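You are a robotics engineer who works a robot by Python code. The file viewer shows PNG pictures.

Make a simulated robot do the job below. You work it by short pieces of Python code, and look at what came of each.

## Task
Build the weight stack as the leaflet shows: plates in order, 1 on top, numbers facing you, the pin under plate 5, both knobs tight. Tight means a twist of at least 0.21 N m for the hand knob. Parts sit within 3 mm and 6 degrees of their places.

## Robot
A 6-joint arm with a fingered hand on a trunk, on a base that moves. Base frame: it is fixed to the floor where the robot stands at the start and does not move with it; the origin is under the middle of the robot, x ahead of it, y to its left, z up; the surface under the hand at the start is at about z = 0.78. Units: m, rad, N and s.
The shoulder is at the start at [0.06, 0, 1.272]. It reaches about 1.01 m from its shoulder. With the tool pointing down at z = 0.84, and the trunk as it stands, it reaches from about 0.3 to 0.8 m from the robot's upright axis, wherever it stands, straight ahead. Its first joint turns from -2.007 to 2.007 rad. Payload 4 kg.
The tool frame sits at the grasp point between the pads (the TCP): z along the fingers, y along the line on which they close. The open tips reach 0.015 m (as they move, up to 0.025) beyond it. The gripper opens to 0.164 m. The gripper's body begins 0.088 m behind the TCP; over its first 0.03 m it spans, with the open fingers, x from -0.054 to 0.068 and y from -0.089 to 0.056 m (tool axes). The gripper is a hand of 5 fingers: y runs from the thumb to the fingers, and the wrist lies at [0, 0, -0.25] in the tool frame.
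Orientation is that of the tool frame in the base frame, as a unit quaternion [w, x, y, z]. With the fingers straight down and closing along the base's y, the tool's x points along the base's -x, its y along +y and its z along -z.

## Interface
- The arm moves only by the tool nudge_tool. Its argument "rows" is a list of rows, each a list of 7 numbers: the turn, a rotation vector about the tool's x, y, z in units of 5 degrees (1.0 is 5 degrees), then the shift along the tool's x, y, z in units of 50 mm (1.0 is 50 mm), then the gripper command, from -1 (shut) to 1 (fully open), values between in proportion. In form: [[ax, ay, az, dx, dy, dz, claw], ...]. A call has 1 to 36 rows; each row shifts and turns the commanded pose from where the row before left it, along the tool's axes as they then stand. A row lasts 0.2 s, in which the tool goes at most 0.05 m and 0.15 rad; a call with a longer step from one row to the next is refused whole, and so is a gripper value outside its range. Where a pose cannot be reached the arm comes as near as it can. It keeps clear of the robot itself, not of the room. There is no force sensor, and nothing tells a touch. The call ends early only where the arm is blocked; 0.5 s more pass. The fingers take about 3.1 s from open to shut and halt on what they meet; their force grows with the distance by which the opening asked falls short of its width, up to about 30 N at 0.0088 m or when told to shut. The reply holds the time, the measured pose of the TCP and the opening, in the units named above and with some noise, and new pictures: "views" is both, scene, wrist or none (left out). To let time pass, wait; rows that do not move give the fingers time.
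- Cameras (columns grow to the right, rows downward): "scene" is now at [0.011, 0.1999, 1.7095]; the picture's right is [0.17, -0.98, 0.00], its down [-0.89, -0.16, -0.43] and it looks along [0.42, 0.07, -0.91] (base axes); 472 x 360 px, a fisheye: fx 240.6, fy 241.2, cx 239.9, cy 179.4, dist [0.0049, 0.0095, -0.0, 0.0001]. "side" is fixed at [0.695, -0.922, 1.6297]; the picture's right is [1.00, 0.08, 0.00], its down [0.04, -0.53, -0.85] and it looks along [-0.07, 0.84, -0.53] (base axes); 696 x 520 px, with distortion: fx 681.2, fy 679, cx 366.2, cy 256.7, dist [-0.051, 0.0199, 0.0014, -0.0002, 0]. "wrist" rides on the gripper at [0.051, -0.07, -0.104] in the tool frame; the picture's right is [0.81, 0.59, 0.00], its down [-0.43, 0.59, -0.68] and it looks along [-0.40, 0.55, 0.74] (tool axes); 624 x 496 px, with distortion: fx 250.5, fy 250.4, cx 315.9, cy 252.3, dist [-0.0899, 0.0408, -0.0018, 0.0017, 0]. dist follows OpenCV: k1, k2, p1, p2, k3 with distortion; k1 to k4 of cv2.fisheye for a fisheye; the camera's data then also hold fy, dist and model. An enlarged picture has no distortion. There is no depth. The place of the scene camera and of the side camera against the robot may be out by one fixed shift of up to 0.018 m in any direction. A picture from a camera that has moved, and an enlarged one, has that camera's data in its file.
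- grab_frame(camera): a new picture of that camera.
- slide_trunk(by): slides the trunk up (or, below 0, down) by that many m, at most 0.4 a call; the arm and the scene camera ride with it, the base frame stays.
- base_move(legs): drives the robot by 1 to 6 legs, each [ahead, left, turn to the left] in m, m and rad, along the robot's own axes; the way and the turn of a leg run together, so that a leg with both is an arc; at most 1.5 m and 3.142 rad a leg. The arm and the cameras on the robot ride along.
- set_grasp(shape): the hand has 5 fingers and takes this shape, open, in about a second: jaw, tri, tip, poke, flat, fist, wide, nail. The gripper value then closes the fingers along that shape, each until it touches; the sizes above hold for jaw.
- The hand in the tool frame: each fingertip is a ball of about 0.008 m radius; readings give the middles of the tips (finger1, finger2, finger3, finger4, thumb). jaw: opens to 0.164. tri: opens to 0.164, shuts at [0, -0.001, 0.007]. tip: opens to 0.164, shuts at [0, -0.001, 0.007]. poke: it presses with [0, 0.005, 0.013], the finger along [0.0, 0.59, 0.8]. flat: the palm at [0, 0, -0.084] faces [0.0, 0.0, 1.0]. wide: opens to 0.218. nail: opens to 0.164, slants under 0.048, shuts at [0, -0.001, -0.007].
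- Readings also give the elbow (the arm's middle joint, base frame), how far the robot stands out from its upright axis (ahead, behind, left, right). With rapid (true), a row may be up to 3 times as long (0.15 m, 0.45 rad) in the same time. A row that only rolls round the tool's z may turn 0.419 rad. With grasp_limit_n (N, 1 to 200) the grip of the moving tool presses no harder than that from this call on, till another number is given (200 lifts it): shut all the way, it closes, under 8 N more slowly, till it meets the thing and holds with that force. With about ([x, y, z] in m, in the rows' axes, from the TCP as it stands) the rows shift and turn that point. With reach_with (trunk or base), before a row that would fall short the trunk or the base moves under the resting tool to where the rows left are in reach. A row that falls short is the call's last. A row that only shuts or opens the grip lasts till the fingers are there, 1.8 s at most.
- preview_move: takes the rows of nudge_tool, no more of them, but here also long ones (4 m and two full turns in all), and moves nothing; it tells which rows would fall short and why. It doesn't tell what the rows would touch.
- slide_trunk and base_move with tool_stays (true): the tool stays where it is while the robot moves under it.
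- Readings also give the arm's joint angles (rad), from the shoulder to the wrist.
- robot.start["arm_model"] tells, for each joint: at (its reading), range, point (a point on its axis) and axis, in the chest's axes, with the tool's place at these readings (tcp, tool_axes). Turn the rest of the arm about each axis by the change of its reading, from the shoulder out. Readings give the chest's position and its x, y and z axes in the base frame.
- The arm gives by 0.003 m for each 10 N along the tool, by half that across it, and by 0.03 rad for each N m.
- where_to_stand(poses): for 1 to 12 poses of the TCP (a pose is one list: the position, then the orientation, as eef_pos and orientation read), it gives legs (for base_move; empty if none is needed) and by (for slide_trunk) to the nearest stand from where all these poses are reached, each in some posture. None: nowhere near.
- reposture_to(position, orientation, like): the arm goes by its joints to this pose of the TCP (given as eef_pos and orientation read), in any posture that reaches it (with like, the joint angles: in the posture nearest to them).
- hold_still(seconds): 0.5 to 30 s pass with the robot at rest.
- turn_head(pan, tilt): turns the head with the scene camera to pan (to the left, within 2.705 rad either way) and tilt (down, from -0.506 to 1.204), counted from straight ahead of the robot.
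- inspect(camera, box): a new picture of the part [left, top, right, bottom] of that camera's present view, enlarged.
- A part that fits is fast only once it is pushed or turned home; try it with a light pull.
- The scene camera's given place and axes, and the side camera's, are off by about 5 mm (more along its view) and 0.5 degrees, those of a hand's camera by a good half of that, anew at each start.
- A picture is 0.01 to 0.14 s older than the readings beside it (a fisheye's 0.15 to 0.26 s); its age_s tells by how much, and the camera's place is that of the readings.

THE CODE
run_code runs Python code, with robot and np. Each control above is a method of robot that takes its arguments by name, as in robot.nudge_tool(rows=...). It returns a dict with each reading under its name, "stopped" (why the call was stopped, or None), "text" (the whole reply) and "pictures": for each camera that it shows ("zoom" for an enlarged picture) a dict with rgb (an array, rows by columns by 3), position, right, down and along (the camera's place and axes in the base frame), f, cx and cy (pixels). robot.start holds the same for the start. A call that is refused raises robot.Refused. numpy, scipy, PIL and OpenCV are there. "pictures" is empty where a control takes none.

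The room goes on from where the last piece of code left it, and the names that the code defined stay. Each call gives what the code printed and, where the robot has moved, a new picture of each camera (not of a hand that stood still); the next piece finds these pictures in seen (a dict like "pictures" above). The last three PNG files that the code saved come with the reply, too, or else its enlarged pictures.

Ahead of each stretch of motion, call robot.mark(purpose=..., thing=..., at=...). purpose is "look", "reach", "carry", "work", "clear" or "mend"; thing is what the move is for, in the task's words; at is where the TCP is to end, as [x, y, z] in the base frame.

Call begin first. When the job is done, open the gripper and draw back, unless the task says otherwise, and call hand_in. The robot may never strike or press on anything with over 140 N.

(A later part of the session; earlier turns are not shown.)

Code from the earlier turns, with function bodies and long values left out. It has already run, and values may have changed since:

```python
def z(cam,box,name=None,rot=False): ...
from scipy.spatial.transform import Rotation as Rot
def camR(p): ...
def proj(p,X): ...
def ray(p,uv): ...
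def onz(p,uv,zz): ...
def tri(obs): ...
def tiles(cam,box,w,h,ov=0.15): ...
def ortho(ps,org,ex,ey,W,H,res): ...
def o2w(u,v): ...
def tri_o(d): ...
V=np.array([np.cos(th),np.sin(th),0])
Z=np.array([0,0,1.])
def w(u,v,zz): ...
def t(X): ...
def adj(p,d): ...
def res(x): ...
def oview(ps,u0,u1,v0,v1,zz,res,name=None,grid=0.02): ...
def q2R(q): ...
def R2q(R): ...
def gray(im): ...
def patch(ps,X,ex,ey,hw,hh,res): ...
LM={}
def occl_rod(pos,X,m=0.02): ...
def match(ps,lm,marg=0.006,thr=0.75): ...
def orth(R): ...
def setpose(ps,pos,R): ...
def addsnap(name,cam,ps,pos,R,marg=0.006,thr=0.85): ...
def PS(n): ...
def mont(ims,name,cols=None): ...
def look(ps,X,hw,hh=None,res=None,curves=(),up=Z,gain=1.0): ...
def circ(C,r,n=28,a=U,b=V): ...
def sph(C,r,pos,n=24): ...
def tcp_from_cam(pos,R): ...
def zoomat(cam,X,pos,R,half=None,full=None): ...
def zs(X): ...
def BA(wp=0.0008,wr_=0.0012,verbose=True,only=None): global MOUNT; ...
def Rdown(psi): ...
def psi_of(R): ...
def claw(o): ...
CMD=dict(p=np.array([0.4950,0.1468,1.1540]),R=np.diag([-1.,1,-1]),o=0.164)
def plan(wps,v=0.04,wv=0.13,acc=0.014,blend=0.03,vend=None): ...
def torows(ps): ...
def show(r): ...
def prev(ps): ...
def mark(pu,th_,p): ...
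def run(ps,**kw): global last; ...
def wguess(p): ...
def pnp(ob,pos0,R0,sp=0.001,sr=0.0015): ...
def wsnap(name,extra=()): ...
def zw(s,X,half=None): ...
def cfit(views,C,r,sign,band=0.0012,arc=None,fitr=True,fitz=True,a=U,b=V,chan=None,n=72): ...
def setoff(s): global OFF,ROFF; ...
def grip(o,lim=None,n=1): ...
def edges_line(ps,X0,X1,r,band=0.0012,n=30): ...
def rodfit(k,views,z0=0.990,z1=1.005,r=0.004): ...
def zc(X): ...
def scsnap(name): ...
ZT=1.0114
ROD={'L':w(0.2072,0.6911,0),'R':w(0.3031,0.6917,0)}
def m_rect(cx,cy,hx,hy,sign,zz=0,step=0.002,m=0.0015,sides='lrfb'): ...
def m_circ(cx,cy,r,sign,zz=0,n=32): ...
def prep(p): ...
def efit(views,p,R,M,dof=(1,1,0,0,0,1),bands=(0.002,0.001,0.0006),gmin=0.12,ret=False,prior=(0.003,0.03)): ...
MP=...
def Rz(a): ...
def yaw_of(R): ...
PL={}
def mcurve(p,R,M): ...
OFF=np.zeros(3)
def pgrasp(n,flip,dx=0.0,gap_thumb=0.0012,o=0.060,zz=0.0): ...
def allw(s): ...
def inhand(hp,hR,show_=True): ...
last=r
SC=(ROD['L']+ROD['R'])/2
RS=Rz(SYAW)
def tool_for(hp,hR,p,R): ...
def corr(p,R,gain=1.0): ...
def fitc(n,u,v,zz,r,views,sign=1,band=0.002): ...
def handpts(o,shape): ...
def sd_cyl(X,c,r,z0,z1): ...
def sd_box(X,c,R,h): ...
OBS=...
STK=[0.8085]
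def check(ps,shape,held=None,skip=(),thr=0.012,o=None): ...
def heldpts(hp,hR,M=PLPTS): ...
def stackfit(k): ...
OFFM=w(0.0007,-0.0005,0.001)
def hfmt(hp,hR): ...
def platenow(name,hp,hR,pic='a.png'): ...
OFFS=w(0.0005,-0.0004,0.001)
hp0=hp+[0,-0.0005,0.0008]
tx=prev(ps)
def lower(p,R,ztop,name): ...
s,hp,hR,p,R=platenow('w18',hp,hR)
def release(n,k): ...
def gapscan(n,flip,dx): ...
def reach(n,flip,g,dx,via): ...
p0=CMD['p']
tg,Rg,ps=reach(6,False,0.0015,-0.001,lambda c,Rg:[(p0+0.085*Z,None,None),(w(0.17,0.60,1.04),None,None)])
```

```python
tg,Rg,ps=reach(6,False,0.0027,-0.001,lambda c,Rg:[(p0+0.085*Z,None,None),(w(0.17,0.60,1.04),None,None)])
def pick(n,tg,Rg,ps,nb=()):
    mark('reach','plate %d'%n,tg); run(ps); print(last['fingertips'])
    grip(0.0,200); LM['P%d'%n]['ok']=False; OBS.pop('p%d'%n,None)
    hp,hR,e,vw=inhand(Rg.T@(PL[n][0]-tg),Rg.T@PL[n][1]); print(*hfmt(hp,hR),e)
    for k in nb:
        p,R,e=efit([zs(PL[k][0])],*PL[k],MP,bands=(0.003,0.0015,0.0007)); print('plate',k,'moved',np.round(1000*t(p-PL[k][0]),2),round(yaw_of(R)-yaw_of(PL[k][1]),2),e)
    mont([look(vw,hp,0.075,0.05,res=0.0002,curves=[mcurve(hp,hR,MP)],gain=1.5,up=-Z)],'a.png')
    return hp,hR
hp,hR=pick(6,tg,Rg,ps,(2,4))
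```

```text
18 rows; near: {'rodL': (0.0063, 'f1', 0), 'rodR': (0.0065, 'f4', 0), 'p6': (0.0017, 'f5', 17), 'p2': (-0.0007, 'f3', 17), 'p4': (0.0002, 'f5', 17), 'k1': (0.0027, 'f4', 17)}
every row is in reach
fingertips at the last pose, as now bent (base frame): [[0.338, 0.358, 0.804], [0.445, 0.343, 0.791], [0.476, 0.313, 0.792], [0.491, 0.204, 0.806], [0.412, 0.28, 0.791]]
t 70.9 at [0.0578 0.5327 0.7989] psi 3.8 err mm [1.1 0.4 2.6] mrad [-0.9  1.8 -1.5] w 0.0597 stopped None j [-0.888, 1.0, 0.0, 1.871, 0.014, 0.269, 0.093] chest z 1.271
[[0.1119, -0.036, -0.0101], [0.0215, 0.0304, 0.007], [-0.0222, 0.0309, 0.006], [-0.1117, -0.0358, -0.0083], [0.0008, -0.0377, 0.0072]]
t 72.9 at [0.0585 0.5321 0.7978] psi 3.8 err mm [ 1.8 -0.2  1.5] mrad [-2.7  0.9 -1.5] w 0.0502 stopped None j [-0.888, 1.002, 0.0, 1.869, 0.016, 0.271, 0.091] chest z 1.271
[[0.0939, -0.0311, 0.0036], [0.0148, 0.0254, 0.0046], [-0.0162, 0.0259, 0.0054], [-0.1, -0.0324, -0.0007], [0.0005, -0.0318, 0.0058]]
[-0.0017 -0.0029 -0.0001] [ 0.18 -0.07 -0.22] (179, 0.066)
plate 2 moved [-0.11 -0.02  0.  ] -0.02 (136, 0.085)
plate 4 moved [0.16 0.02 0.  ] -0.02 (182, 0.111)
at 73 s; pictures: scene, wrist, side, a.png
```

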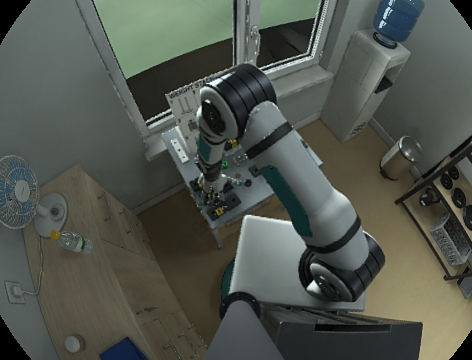

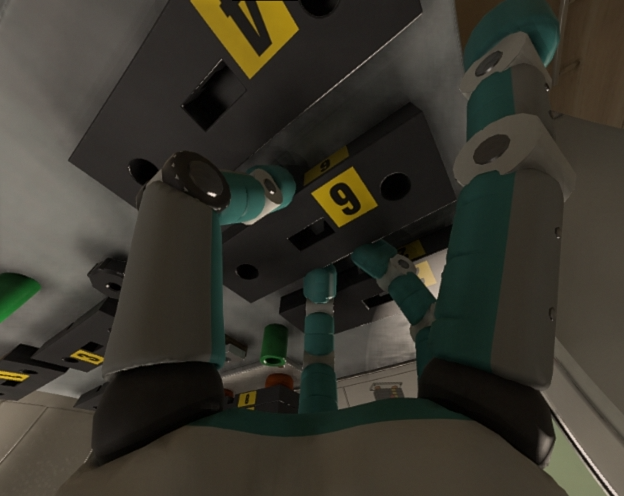

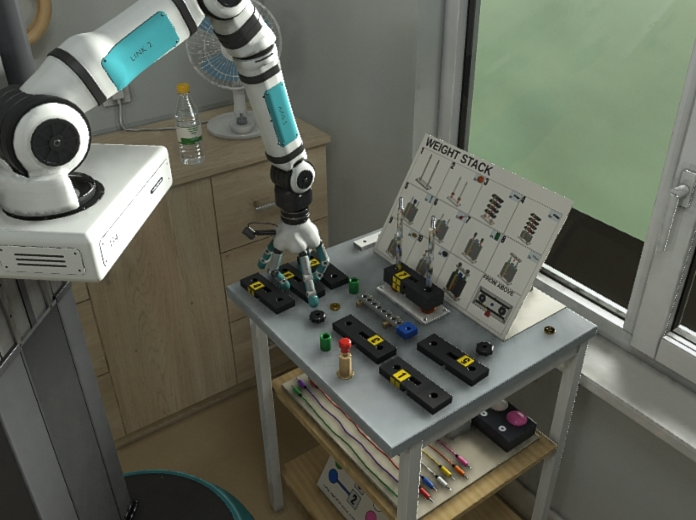

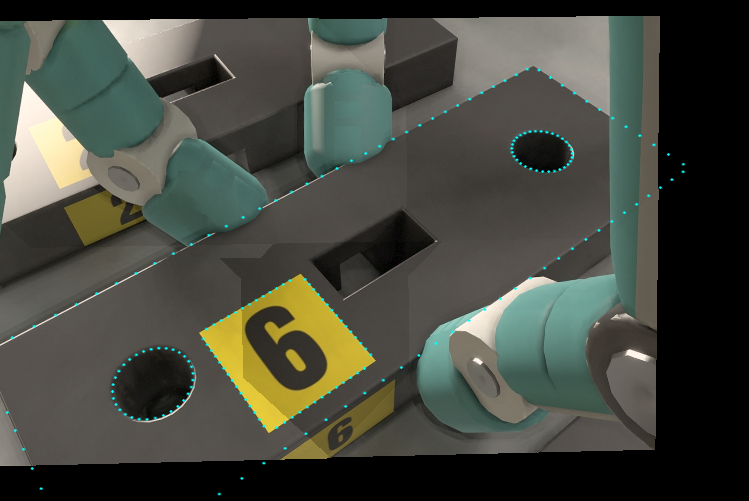

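```python
def carry(n,hp,hR,via,dy=-0.0018):
    tg,Rg=tool_for(hp+[0,dy,0.0008],hR,SC+1.034*Z,RS); p0=CMD['p']
    ps=plan([(p0+0.02*Z,None,None,0.01)]+via(p0,tg,Rg)+[(tg-OFFS+0.016*Z,Rg,None),(tg-OFFS,Rg,None,0.012)],blend=0.02,wv=0.145,v=0.045)
    out=check(ps,'tri',heldpts(hp,hR),o=0.05,thr=0.01,skip=('table',)); tx=prev(ps); print(tx[:300] if not tx.startswith('every') else 'reach ok')
    assert tx.startswith('every') and all(v[0]>0.003 or v[2]<2 for v in out.values())
    mark('carry','plate %d'%n,tg-0.073*Z)
    run(ps); print(last['fingertips'])
    return platenow('h%d'%n,hp+[0,dy,0.0008],hR)
s,hp,hR,p,R=carry(6,hp,hR,lambda p0,tg,Rg:[(p0+0.07*Z,None,None),(w(0.17,0.61,1.052),Rg,None)])
```

```text
15 rows; near: {'k1': (0.0045, 'f4', 0), 'p2': (0.0029, 'f3', 0), 'p4': (0.0043, 'f5', 0), 'rodL': (0.0064, 'held', 14), 'rodR': (0.0064, 'held', 14)}
reach ok
t 77.0 at [0.2537 0.6961 1.035 ] psi -0.1 err mm [ 0.8 -0.3  1.3] mrad [ 0.5  0.4 -4.6] w 0.0493 stopped None j [-0.531, 0.789, 0.0, 1.407, 0.007, 0.939, -0.19] chest z 1.2717
[[0.092, -0.0305, 0.0035], [0.016, 0.0243, 0.006], [-0.0167, 0.0233, 0.0052], [-0.1, -0.0324, -0.0007], [-0.0001, -0.0329, 0.0059]]
h6 n 16 res 0.05 tcp [0.2519 0.6954 1.0354] -cmd mm [-1.02 -1.03  1.69] mrad [-0.9  3.4 -4.3]
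OFF [-1.02 -1.03  1.69] [-0.9  3.4 -4.3]
in hand [-0.0018 -0.0044  0.0011] [-0.84 -0.42  0.03] (171, 0.07)
 holes-rods mm [array([-1.51,  0.33,  6.69]), array([-1.41, -0.52,  6.94])] rot [ 0.97 -0.15 -0.5 ] (171, 0.07)
at 77 s; pictures: scene, wrist, side, a.png
```

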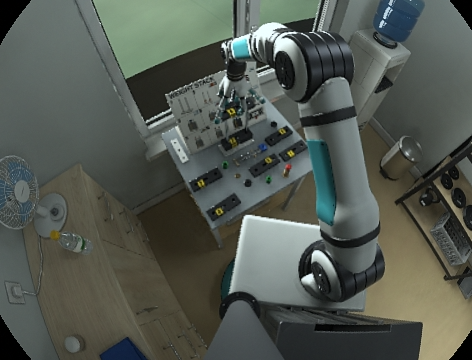

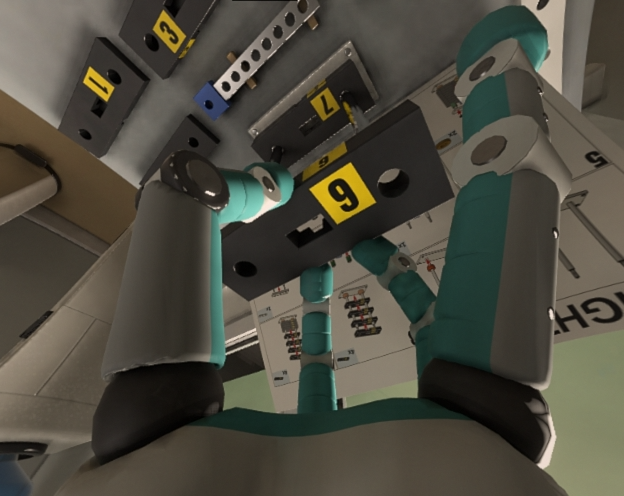

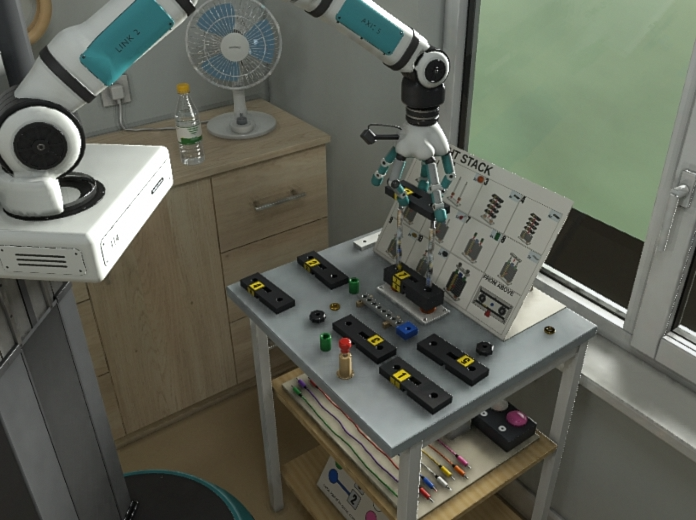

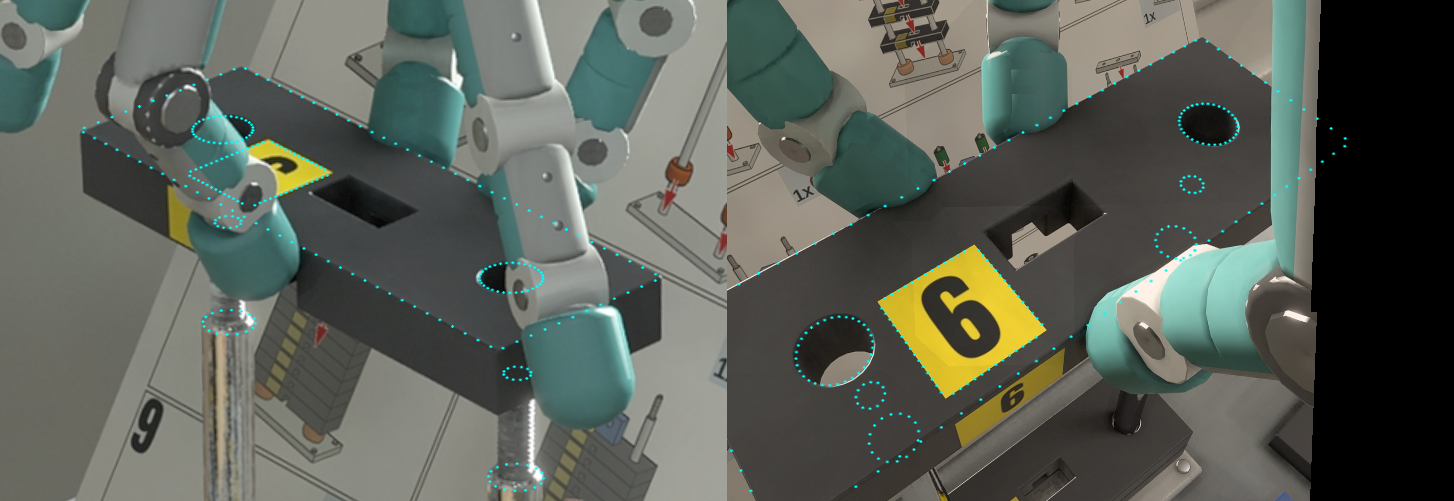

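```python
OFFS=w(0.0003,-0.0006,0.001)
def seat(n,k,p,R,hp,hR,ztop):
    lower(p,R,ztop,n)
    h2,R2,e,vw=inhand(hp,hR); print('in hand now',*hfmt(h2,R2),e)
    ang=np.degrees(np.linalg.norm(Rot.from_matrix(R2@hR.T).as_rotvec()))
    if abs(h2[2]-hp[2])<0.002 and ang<2.5 and e[0]>90: release(n,k)
    else: print('NOT RELEASED',ang)
seat(6,3,p,R,hp,hR,0.958)
OBS['base']=lambda X:sd_box(X,SC+0.7865*Z,RS,np.array([0.079,0.034,0.004]))
gapscan(5,False,0.0)
```

```text
trim mm [ 0.68 -0.09  0.  ]
t 79.0 at [0.2543 0.6944 0.958 ] psi 0.4 err mm [ 0.7 -1.9  0.5] mrad [ 5.4  5.3 -1. ] w 0.0491 stopped None j [-0.527, 0.92, 0.0, 1.388, 0.012, 0.836, -0.206] chest z 1.2717
in hand now [-0.0015 -0.0045  0.0008] [-1.35 -0.78 -0.24] (130, 0.066)
t 80.3 at [0.2547 0.6951 0.9593] psi 0.4 err mm [ 1.2 -1.3  1.8] mrad [ 1.   5.5 -1. ] w 0.0595 stopped None j [-0.529, 0.923, 0.0, 1.384, 0.01, 0.838, -0.204] chest z 1.2717
[[0.1107, -0.0362, -0.0095], [0.0212, 0.0295, 0.0068], [-0.0213, 0.0299, 0.0071], [-0.1079, -0.0358, -0.0067], [-0.0006, -0.038, 0.0058]]
stack top [0.2548 0.6906 0.8568] 0.45 (138, 0.072)
0 1 rows; near: {'p5': (-0.0, 'f5', 0)}
0.001 1 rows; near: {'p5': (0.001, 'f5', 0)}
0.002 1 rows; near: {'p5': (0.002, 'f5', 0)}
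0.003 1 rows; near: {'p5': (0.0017, 'f3', 0), 'k2': (0.0076, 'f5', 0)}
at 80 s; pictures: scene, wrist, side, 706_zoom.png, 707_zoom.png, 710_zoom.png
```

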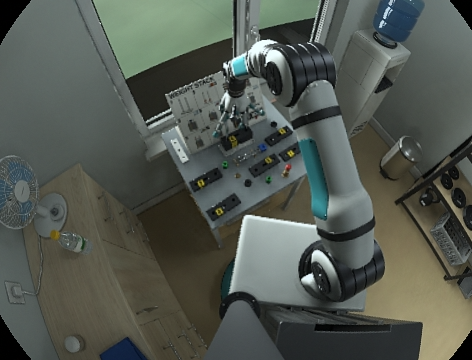

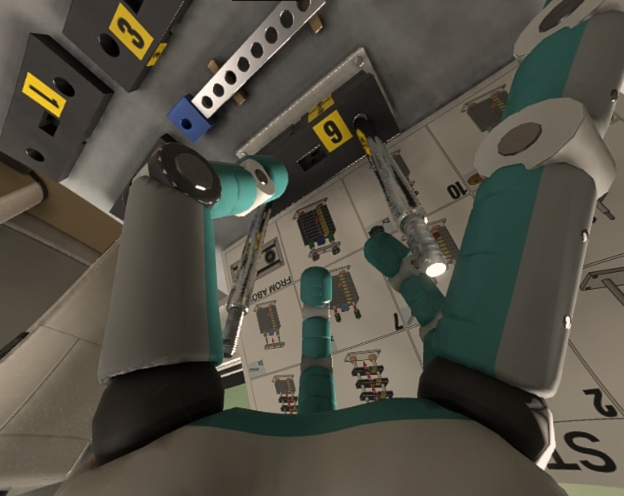

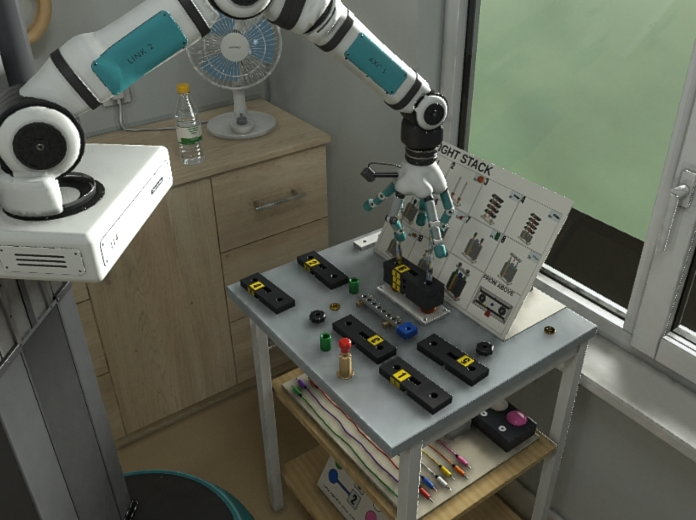

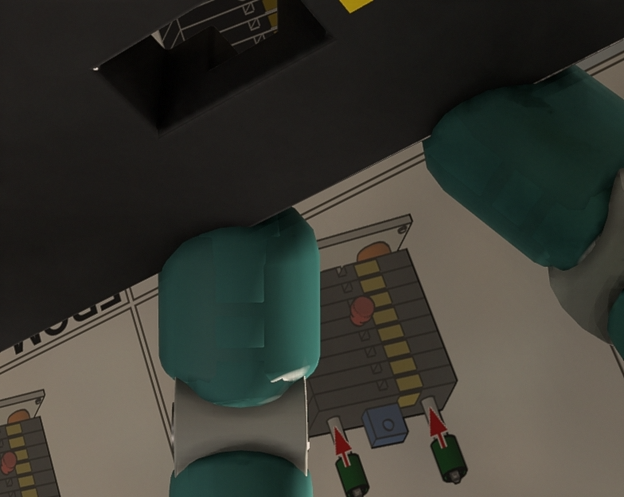

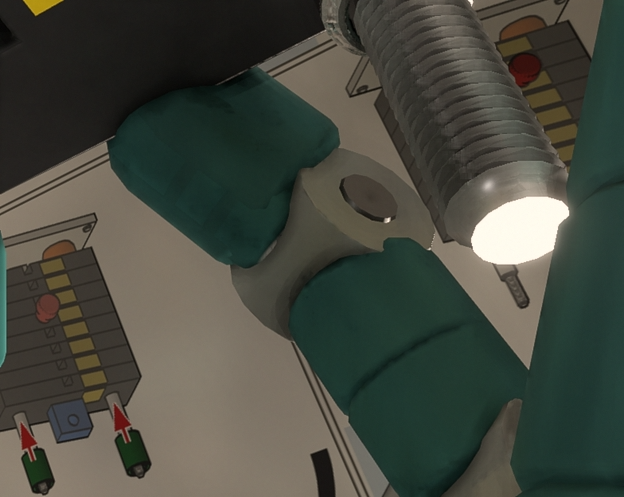

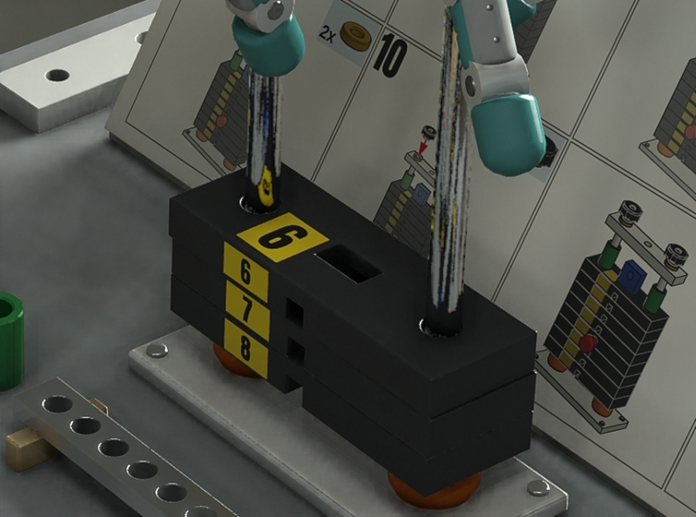

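```python
OFFM=w(0.0003,-0.0004,0.0016)
p0=CMD['p']
tg,Rg,ps=reach(5,False,0.002,0.0,lambda c,Rg:[(p0+0.088*Z,None,None),(w(0.37,0.635,1.048),Rdown(-85),None),(c+0.17*Z,Rdown(-160),None)])
```

```text
32 rows; near: {'rodR': (0.007, 'f4', 0), 'p5': (0.0019, 'f2', 30), 'k2': (0.0076, 'f5', 31)}
every row is in reach
fingertips at the last pose, as now bent (base frame): [[0.87, 0.022, 0.806], [0.76, 0.036, 0.791], [0.728, 0.066, 0.79], [0.711, 0.172, 0.803], [0.791, 0.1, 0.791]]
at 80 s; pictures: scene, wrist, side
```

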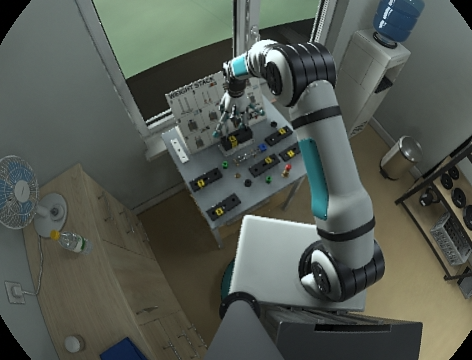

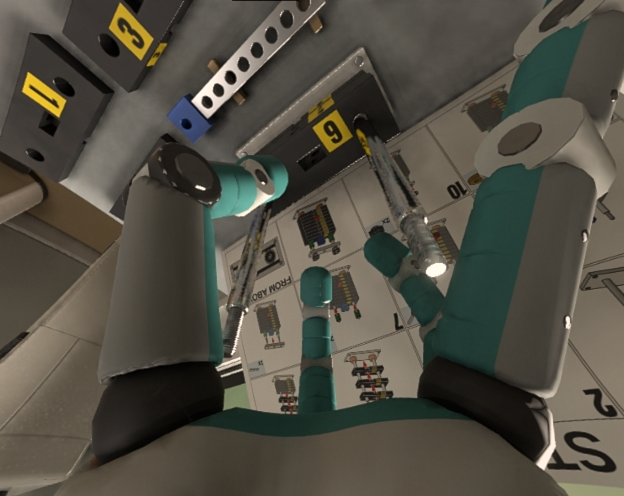

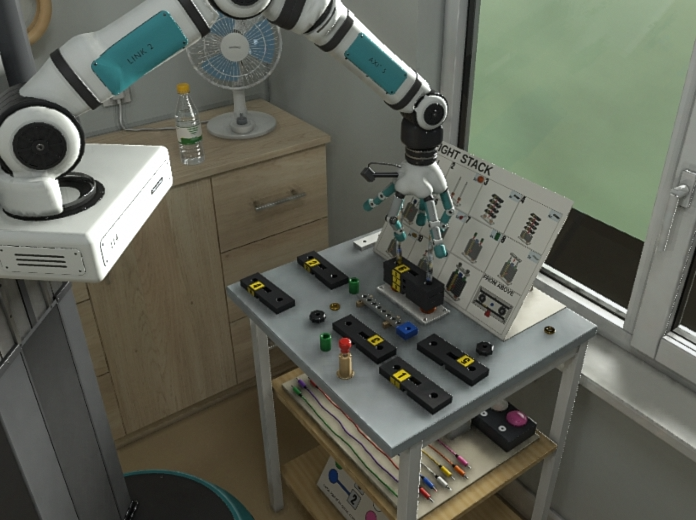

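```python
hp,hR=pick(5,tg,Rg,ps)
assert hp[2]<0.0003 and abs(hp[0])<0.003
s,hp,hR,p,R=carry(5,hp,hR,lambda p0,tg,Rg:[(p0+0.07*Z,None,None),(p0+0.17*Z,Rdown(-150),None),(w(0.39,0.635,1.05),Rdown(-85),None),(w(0.275,0.68,1.052),Rdown(-10),None)],dy=-0.0014)
```

```text
t 87.1 at [0.4487 0.6217 0.7967] psi -175.0 err mm [ 0.4 -2.2  1. ] mrad [-0.   4.5 -2.8] w 0.0595 stopped None j [-0.201, 1.258, 0.0, 1.218, 0.009, 0.665, 2.529] chest z 1.2721
[[0.113, -0.0368, -0.0116], [0.0212, 0.0295, 0.0068], [-0.0213, 0.0299, 0.0071], [-0.1127, -0.0364, -0.0114], [-0.0006, -0.038, 0.0058]]
t 88.2 at [0.4488 0.6213 0.7969] psi -175.0 err mm [ 0.5 -2.6  1.2] mrad [ 0.9  2.7 -2.8] w 0.0494 stopped None j [-0.201, 1.257, 0.0, 1.22, 0.009, 0.665, 2.529] chest z 1.272
[[0.1114, -0.0374, -0.01], [0.0172, 0.0248, 0.0065], [-0.0165, 0.0255, 0.0061], [-0.1107, -0.0361, -0.0088], [0.0006, -0.0336, 0.0061]]
[ 0.0013 -0.0045 -0.0004] [0.24 0.31 0.06] (182, 0.053)
28 rows; near: {'rodL': (0.0064, 'held', 27), 'rodR': (0.0064, 'held', 27)}
reach ok
t 94.3 at [0.2576 0.6971 1.0358] psi 0.4 err mm [ 1.5 -0.8  2.3] mrad [ 0.2  0.8 -0.6] w 0.0491 stopped None j [-0.529, 0.796, 0.0, 1.398, -0.003, 0.942, -0.194] chest z 1.2718
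[[0.089, -0.0285, 0.0052], [0.0159, 0.0219, 0.0059], [-0.0164, 0.0217, 0.0063], [-0.0903, -0.0292, 0.0042], [0.0002, -0.0345, 0.0057]]
h5 n 16 res 0.06 tcp [0.2559 0.6971 1.0349] -cmd mm [-0.24 -0.79  1.38] mrad [-3.4  1.4 -2.2]
OFF [-0.24 -0.79  1.38] [-3.4  1.4 -2.2]
in hand [ 0.0013 -0.0062  0.0004] [-0.02 -2.13  0.52] (171, 0.066)
 holes-rods mm [array([ 0.14, -0.02,  5.09]), array([ 0.16, -1.  ,  9.05])] rot [ 0.06 -2.36 -0.59] (171, 0.066)
at 94 s; pictures: scene, wrist, side, a.png
```

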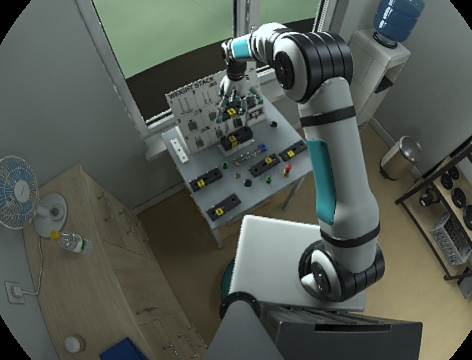

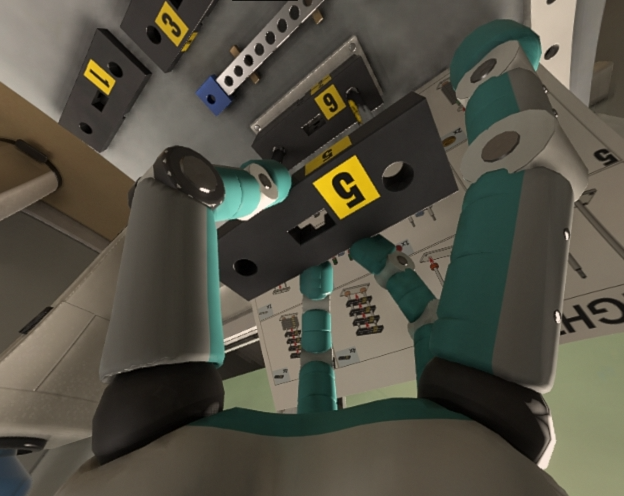

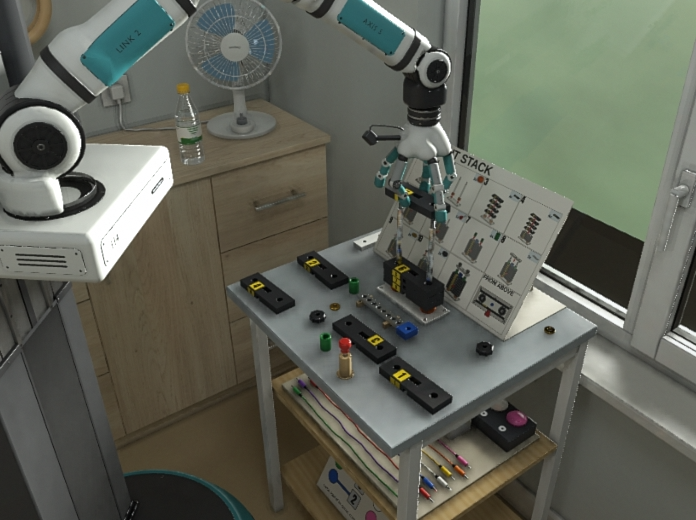

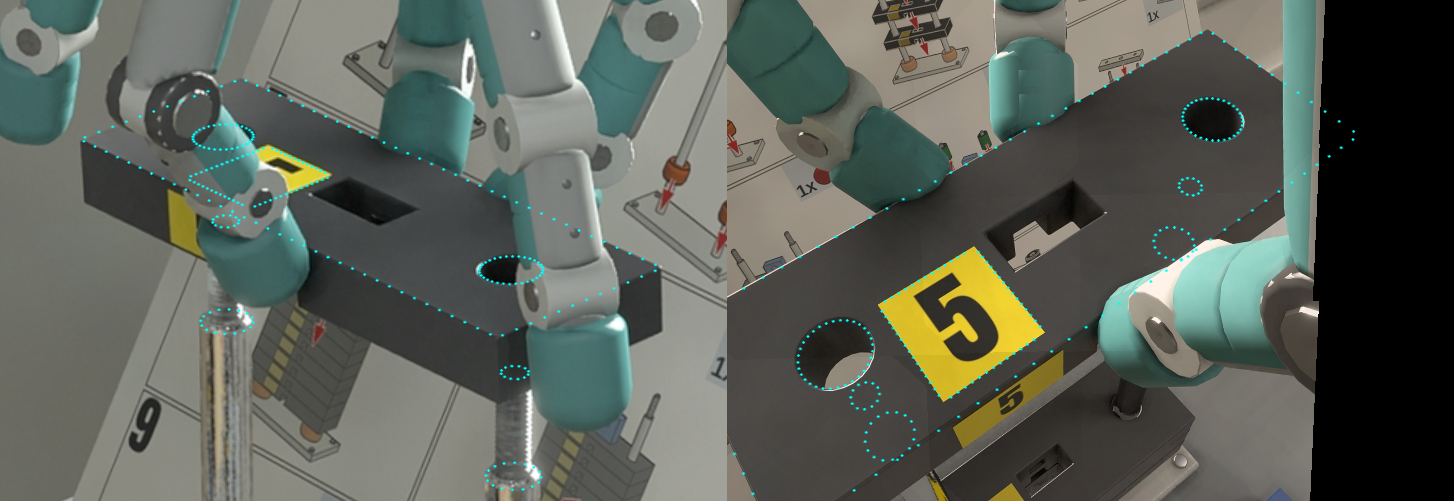

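```python
def lower(p,R,ztop,name):
    rv=Rot.from_matrix(RS@R.T).as_rotvec(); lagr=Rot.from_matrix(ROFF).as_rotvec()-w(0,0.003,0)
    dR=Rot.from_rotvec(rv+0.6*lagr).as_matrix()
    pt=CMD['p']+OFF; c=pt+dR@(p+R@[0,0,-0.010]-pt); d=SC-c; d[2]=0; lag=OFF-OFFS; lag[2]=0
    q=CMD['p']+d+0.6*lag; Q=dR@CMD['R']; dz=ztop-p[2]; zs_=0.9865+0.016-p[2]
    print('trim mm',np.round(1000*t(d+0.6*lag),2))
    run(plan([(q-0.004*Z,Q,None,0.005),(q+(zs_+0.003)*Z,Q,None,0.012),(q+(zs_-0.005)*Z,Q,None,0.005),(q+dz*Z,Q,None,0.015)],blend=0.002))
seat(5,4,p,R,hp,hR,0.961)
gapscan(4,False,0.0)
```

```text
trim mm [0.14 0.45 0.  ]
t 96.7 at [0.2582 0.697  0.9614] psi 1.0 err mm [ 2.  -1.4  1.4] mrad [-2.3  1.9  1.4] w 0.0499 stopped None j [-0.513, 0.923, 0.0, 1.374, 0.049, 0.85, -0.257] chest z 1.2718
in hand now [ 0.0009 -0.0063  0.0008] [ 0.27 -3.68  0.46] (133, 0.053)
t 98.0 at [0.2583 0.6965 0.9616] psi 0.9 err mm [ 2.1 -1.9  1.6] mrad [-3.1  3.7 -0.4] w 0.0572 stopped None j [-0.513, 0.927, 0.0, 1.368, 0.049, 0.855, -0.253] chest z 1.2725
[[0.1108, -0.0356, -0.0093], [0.0217, 0.0303, 0.0064], [-0.0223, 0.03, 0.0075], [-0.1107, -0.0365, -0.0093], [-0.0002, -0.038, 0.0067]]
stack top [0.2557 0.6907 0.8725] 0.75 (139, 0.096)
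0 1 rows; near: {'p4': (0.0, 'f5', 0)}
0.001 1 rows; near: {'p4': (0.001, 'f5', 0)}
0.002 1 rows; near: {'p4': (0.002, 'f5', 0)}
0.003 1 rows; near: {'p4': (0.0017, 'f3', 0)}
at 98 s; pictures: scene, wrist, side, 769_zoom.png, 770_zoom.png, 773_zoom.png
```

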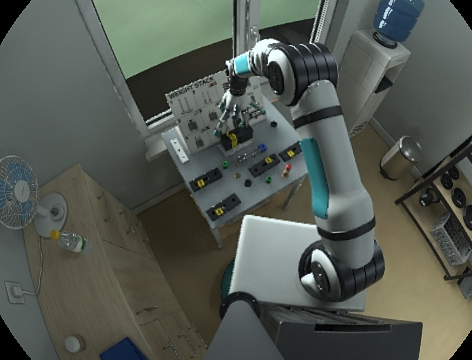

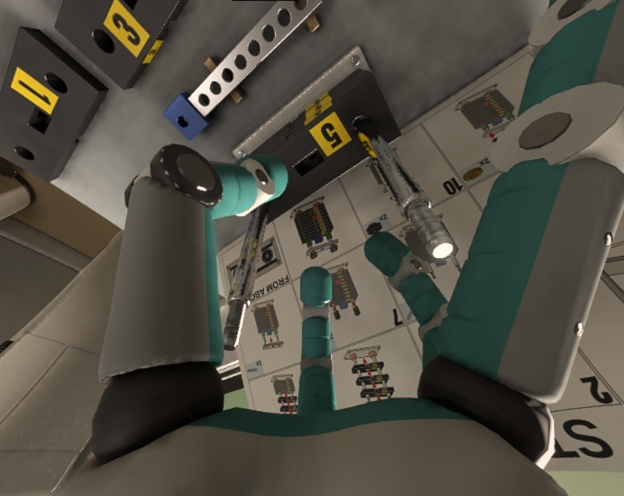

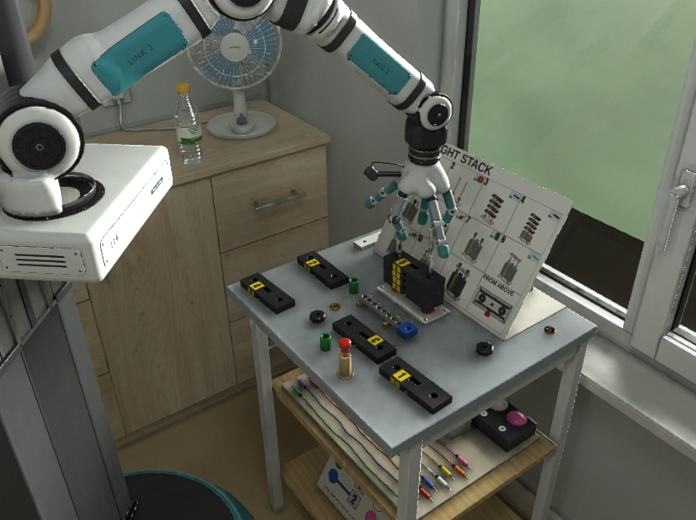

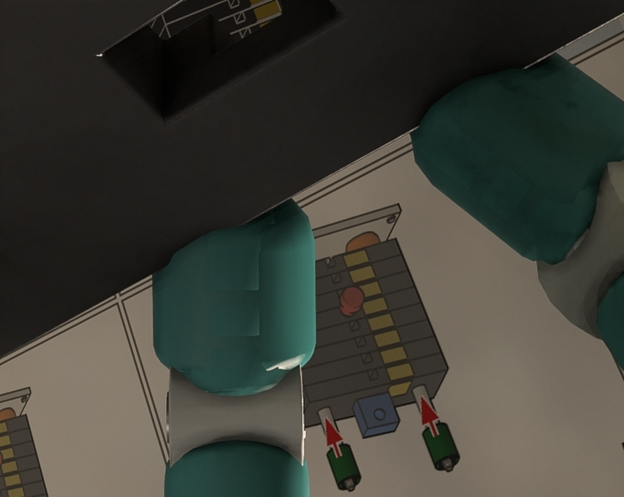

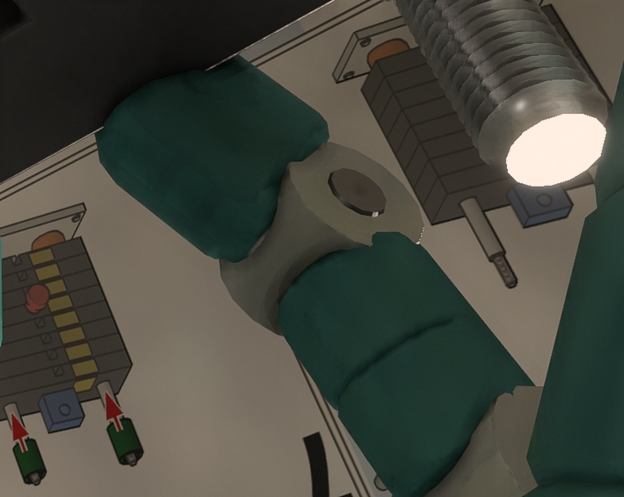

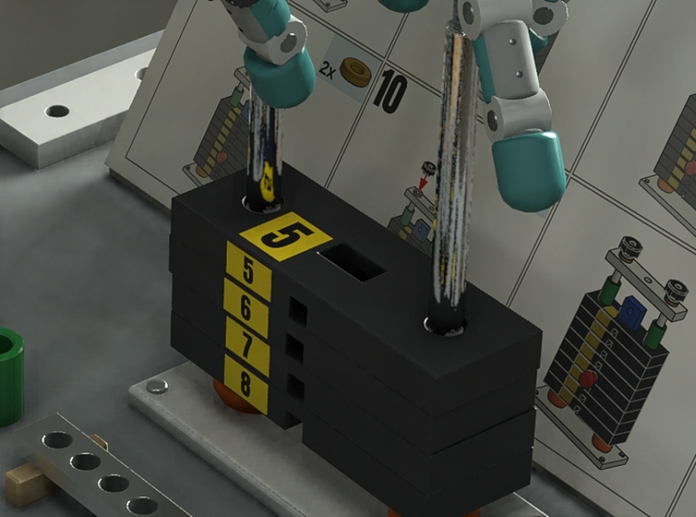

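```python
OFFM=w(0.0003,-0.0004,0.0022)
p0=CMD['p']
tg,Rg,ps=reach(4,False,0.0015,-0.0005,lambda c,Rg:[(p0+0.085*Z,None,None),(w(0.18,0.58,1.04),Rg,None)])
hp,hR=pick(4,tg,Rg,ps)
assert hp[2]<0.0003 and abs(hp[0])<0.003
s,hp,hR,p,R=carry(4,hp,hR,lambda p0,tg,Rg:[(p0+0.07*Z,None,None),(w(0.19,0.60,1.052),Rg,None)],dy=-0.0014)
```

```text
19 rows; near: {'rodL': (0.0076, 'f1', 0), 'p4': (0.0006, 'f5', 18)}
every row is in reach
fingertips at the last pose, as now bent (base frame): [[0.277, 0.314, 0.806], [0.387, 0.299, 0.79], [0.418, 0.269, 0.79], [0.436, 0.159, 0.806], [0.355, 0.235, 0.79]]
t 102.2 at [0.0528 0.4592 0.7974] psi 4.6 err mm [-0.1 -1.1  2.3] mrad [-2.7  5.4  1.8] w 0.058 stopped None j [-0.932, 0.948, 0.0, 2.084, 0.056, 0.106, 0.079] chest z 1.2723
[[0.1127, -0.0376, -0.0109], [0.0217, 0.0303, 0.0064], [-0.0223, 0.03, 0.0075], [-0.1124, -0.0359, -0.0113], [-0.0002, -0.038, 0.0067]]
t 103.1 at [0.0528 0.4592 0.7969] psi 4.5 err mm [-0.1 -1.1  1.8] mrad [-2.7  5.4 -0.1] w 0.0513 stopped None j [-0.932, 0.948, 0.0, 2.084, 0.058, 0.106, 0.079] chest z 1.2722
[[0.1096, -0.0339, -0.0076], [0.0152, 0.0257, 0.0054], [-0.015, 0.0254, 0.0044], [-0.1094, -0.0361, -0.009], [-0.0003, -0.0317, 0.0054]]
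[-0.0021 -0.003  -0.0013] [ 0.62 -0.29 -0.14] (183, 0.061)
16 rows; near: {'rodL': (0.0064, 'held', 15), 'rodR': (0.0064, 'held', 15)}
reach ok
t 106.8 at [0.253  0.6948 1.0356] psi 0.5 err mm [ 0.3 -1.6  3. ] mrad [2.1 5.2 4.8] w 0.0504 stopped None j [-0.529, 0.78, 0.0, 1.424, 0.014, 0.923, -0.206] chest z 1.2712
[[0.0884, -0.0282, 0.005], [0.0158, 0.0239, 0.0049], [-0.0153, 0.0226, 0.0046], [-0.0892, -0.0296, 0.0049], [0.0006, -0.0337, 0.0055]]
h4 n 17 res 0.06 tcp [0.2515 0.6938 1.0346] -cmd mm [-1.2  -2.66  2.04] mrad [-0.7  3.6  3.2]
OFF [-1.2  -2.66  2.04] [-0.7  3.6  3.2]
in hand [-0.0022 -0.0047 -0.0001] [-0.27  0.63 -0.09] (172, 0.072)
 holes-rods mm [array([-1.8 , -2.23,  8.27]), array([-1.72, -1.99,  6.4 ])] rot [0.86 1.12 0.13] (172, 0.072)
at 107 s; pictures: scene, wrist, side, a.png
```

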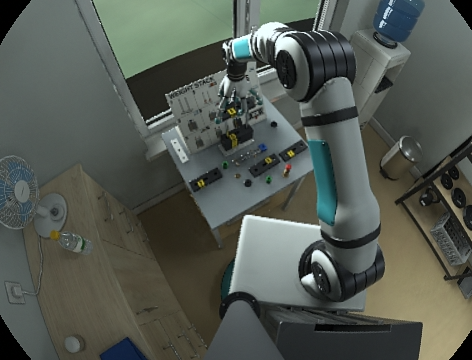

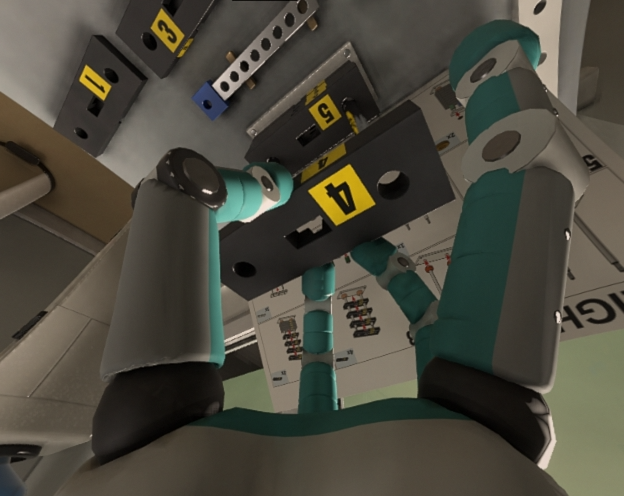

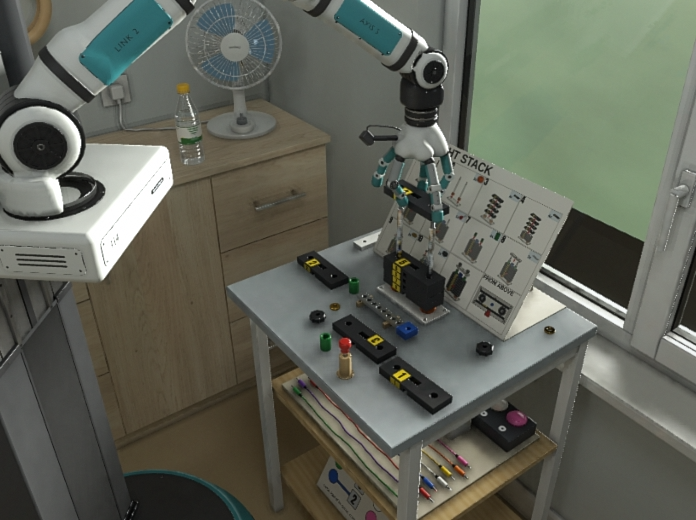

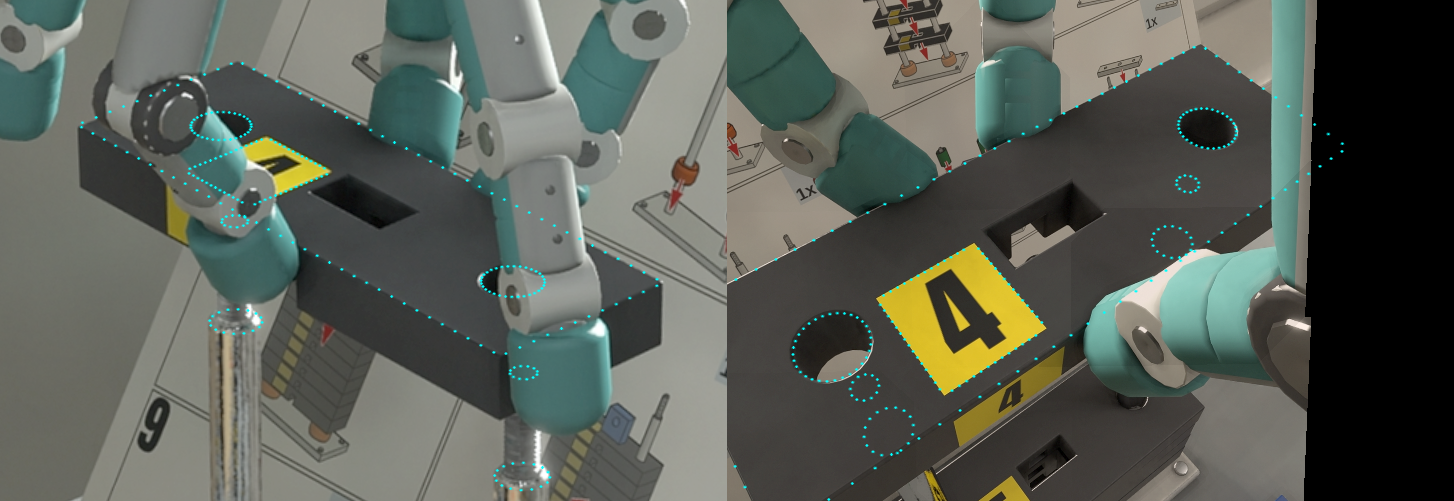

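```python
def trim(p,R,k=0.6):
    rv=Rot.from_matrix(RS@R.T).as_rotvec(); lagr=Rot.from_matrix(ROFF).as_rotvec()-w(0,0.003,0)
    dR=Rot.from_rotvec(rv+k*lagr).as_matrix()
    pt=CMD['p']+OFF; c=pt+dR@(p+R@[0,0,-0.010]-pt); d=SC-c; d[2]=0; lag=OFF-OFFS; lag[2]=0
    print('trim mm',np.round(1000*t(d+k*lag),2))
    return CMD['p']+d+k*lag,dR@CMD['R']
q,Q=trim(p,R,0.45); zs_=0.9865+0.016-p[2]
run(plan([(q-0.004*Z,Q,None,0.005),(q+(zs_+0.003)*Z,Q,None,0.012)],blend=0.002))
s,hp,hR,p,R=platenow('h4b',hp,hR)
```

```text
trim mm [0.78 1.42 0.  ]
t 108.0 at [0.2542 0.6969 1.0056] psi 0.0 err mm [ 0.7 -0.9  2.2] mrad [ 3.   2.7 -2.5] w 0.05 stopped None j [-0.536, 0.84, 0.0, 1.403, -0.014, 0.895, -0.171] chest z 1.2712
h4b n 15 res 0.05 tcp [0.2526 0.6957 1.0047] -cmd mm [-0.91 -2.2   1.28] mrad [ 1.3  3.2 -4.4]
OFF [-0.91 -2.2   1.28] [ 1.3  3.2 -4.4]
in hand [-0.0018 -0.005   0.0001] [ 0.05  0.32 -0.63] (157, 0.07)
 holes-rods mm [array([ -0.72,  -0.96, -23.07]), array([ -0.63,  -0.65, -22.55])] rot [-0.23 -0.31  0.18] (157, 0.07)
at 108 s; pictures: scene, wrist, side, a.png
```

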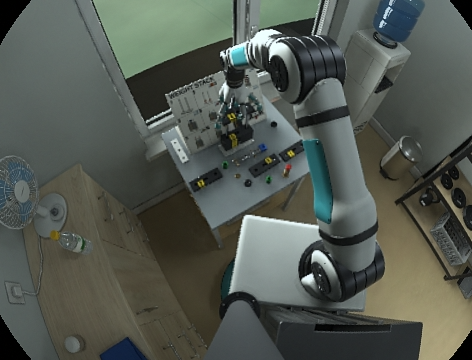

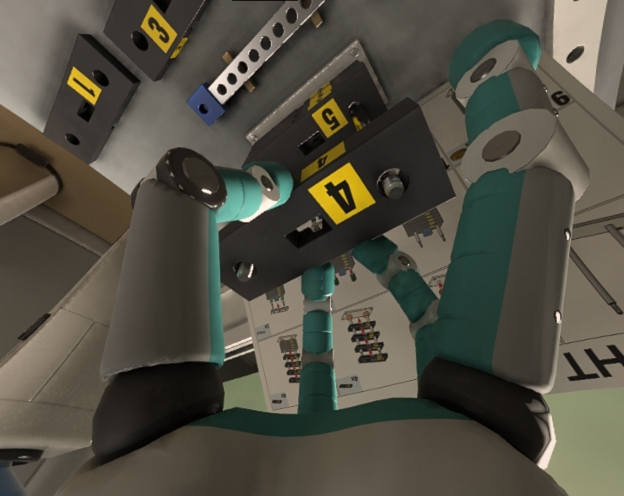

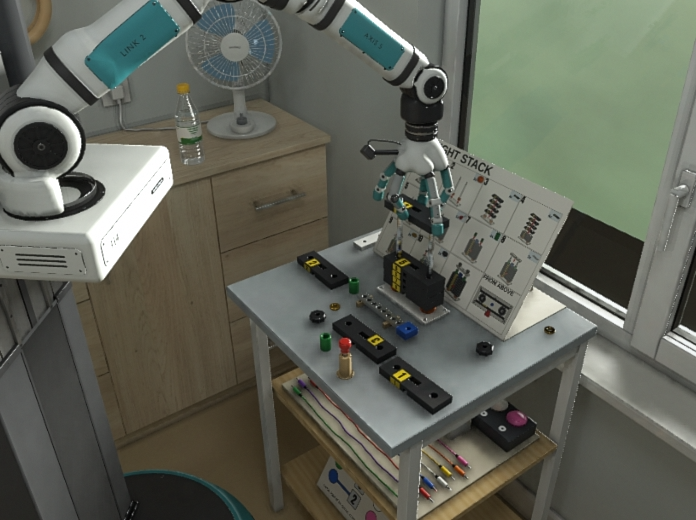

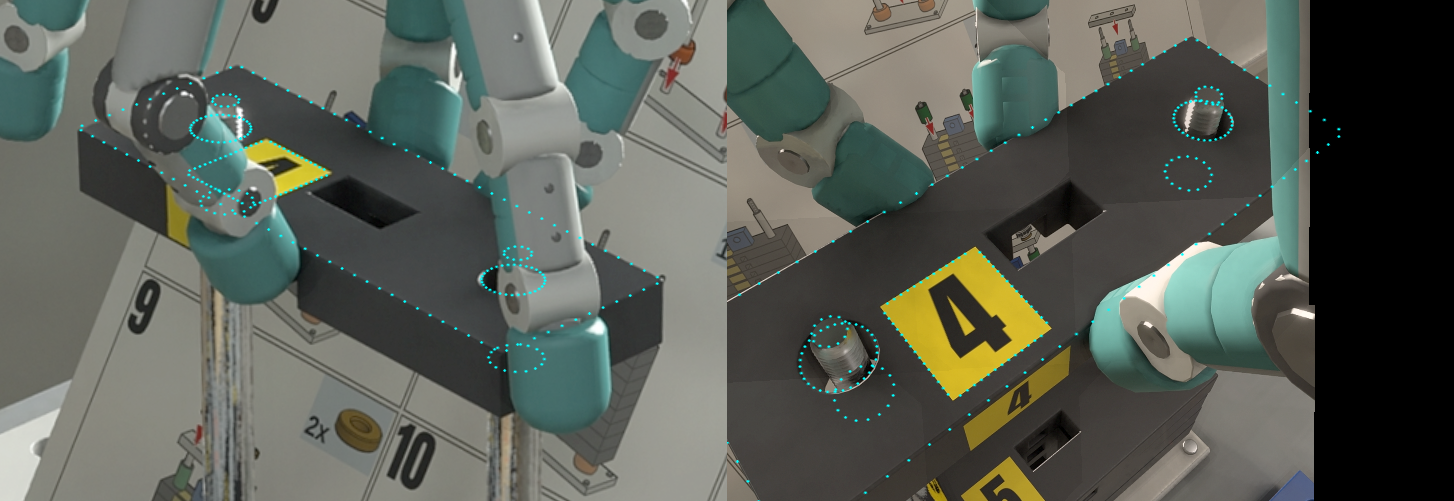

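```python
OFFS=w(-0.0007,-0.0019,0.0013); OFFM=w(-0.0006,-0.0015,0.0018)
q,Q=trim(p,R,0.5)
run(plan([(q-0.0015*Z,Q,None,0.002),(q-0.009*Z,Q,None,0.005),(q+(0.960-p[2])*Z,Q,None,0.015)],blend=0.001))
def relcheck(n,k,hp,hR):
    h2,R2,e,vw=inhand(hp,hR); print('in hand now',*hfmt(h2,R2),e)
    ang=np.degrees(np.linalg.norm(Rot.from_matrix(R2@hR.T).as_rotvec()))
    if abs(h2[2]-hp[2])<0.002 and ang<2.5 and e[0]>90: release(n,k)
    else: print('NOT RELEASED',ang)
relcheck(4,5,hp,hR)
gapscan(3,False,0.0); gapscan(3,True,0.0)
```

```text
trim mm [0.69 0.59 0.  ]
t 109.6 at [0.2552 0.6983 0.9609] psi 0.0 err mm [ 1.1 -0.2  2.1] mrad [0.5 6.9 2.9] w 0.0501 stopped None j [-0.531, 0.92, 0.0, 1.384, -0.003, 0.833, -0.183] chest z 1.2712
in hand now [-0.0017 -0.0054  0.0003] [ 0.01  1.13 -0.7 ] (147, 0.074)
t 110.9 at [0.2557 0.6983 0.961 ] psi 0.0 err mm [ 1.5 -0.2  2.2] mrad [0.5 6.9 2.9] w 0.0577 stopped None j [-0.531, 0.923, 0.0, 1.379, -0.003, 0.834, -0.183] chest z 1.2709
[[0.1128, -0.0368, -0.0113], [0.0218, 0.0288, 0.0063], [-0.0223, 0.0312, 0.0066], [-0.1111, -0.0361, -0.0093], [0.0, -0.0371, 0.0079]]
stack top [0.2559 0.6908 0.8883] 1.02 (148, 0.094)
0 1 rows; near: {'p3': (-0.0, 'f5', 0), 'g1': (0.0024, 'f3', 0), 'p1': (0.0035, 'f1', 0)}
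0.001 1 rows; near: {'p3': (0.001, 'f5', 0), 'g1': (0.0034, 'f3', 0), 'p1': (0.0045, 'f1', 0)}
0.002 1 rows; near: {'g1': (0.0044, 'f3', 0), 'p3': (0.002, 'f5', 0), 'p1': (0.0054, 'f1', 0)}
0.003 1 rows; near: {'p3': (0.0017, 'f3', 0), 'g1': (0.0054, 'f3', 0), 'p1': (0.0064, 'f1', 0)}
0 1 rows; near: {'k1': (-0.0055, 'f1', 0), 'p3': (-0.0, 'f5', 0), 'p1': (-0.0106, 'f4', 0), 'stem': (0.006, 'f3', 0)}
0.001 1 rows; near: {'k1': (-0.0058, 'f1', 0), 'p3': (0.001, 'f5', 0), 'p1': (-0.0106, 'f4', 0), 'stem': (0.007, 'f3', 0)}
0.002 1 rows; near: {'k1': (-0.0061, 'f1', 0), 'p3': (0.002, 'f5', 0), 'p1': (-0.0106, 'f4', 0), 'stem': (0.0079, 'f3', 0)}
0.003 1 rows; near: {'k1': (-0.0062, 'f1', 0), 'p3': (0.0017, 'f3', 0), 'p1': (-0.0106, 'f4', 0)}
at 111 s; pictures: scene, wrist, side, 863_zoom.png, 864_zoom.png, 867_zoom.png
```

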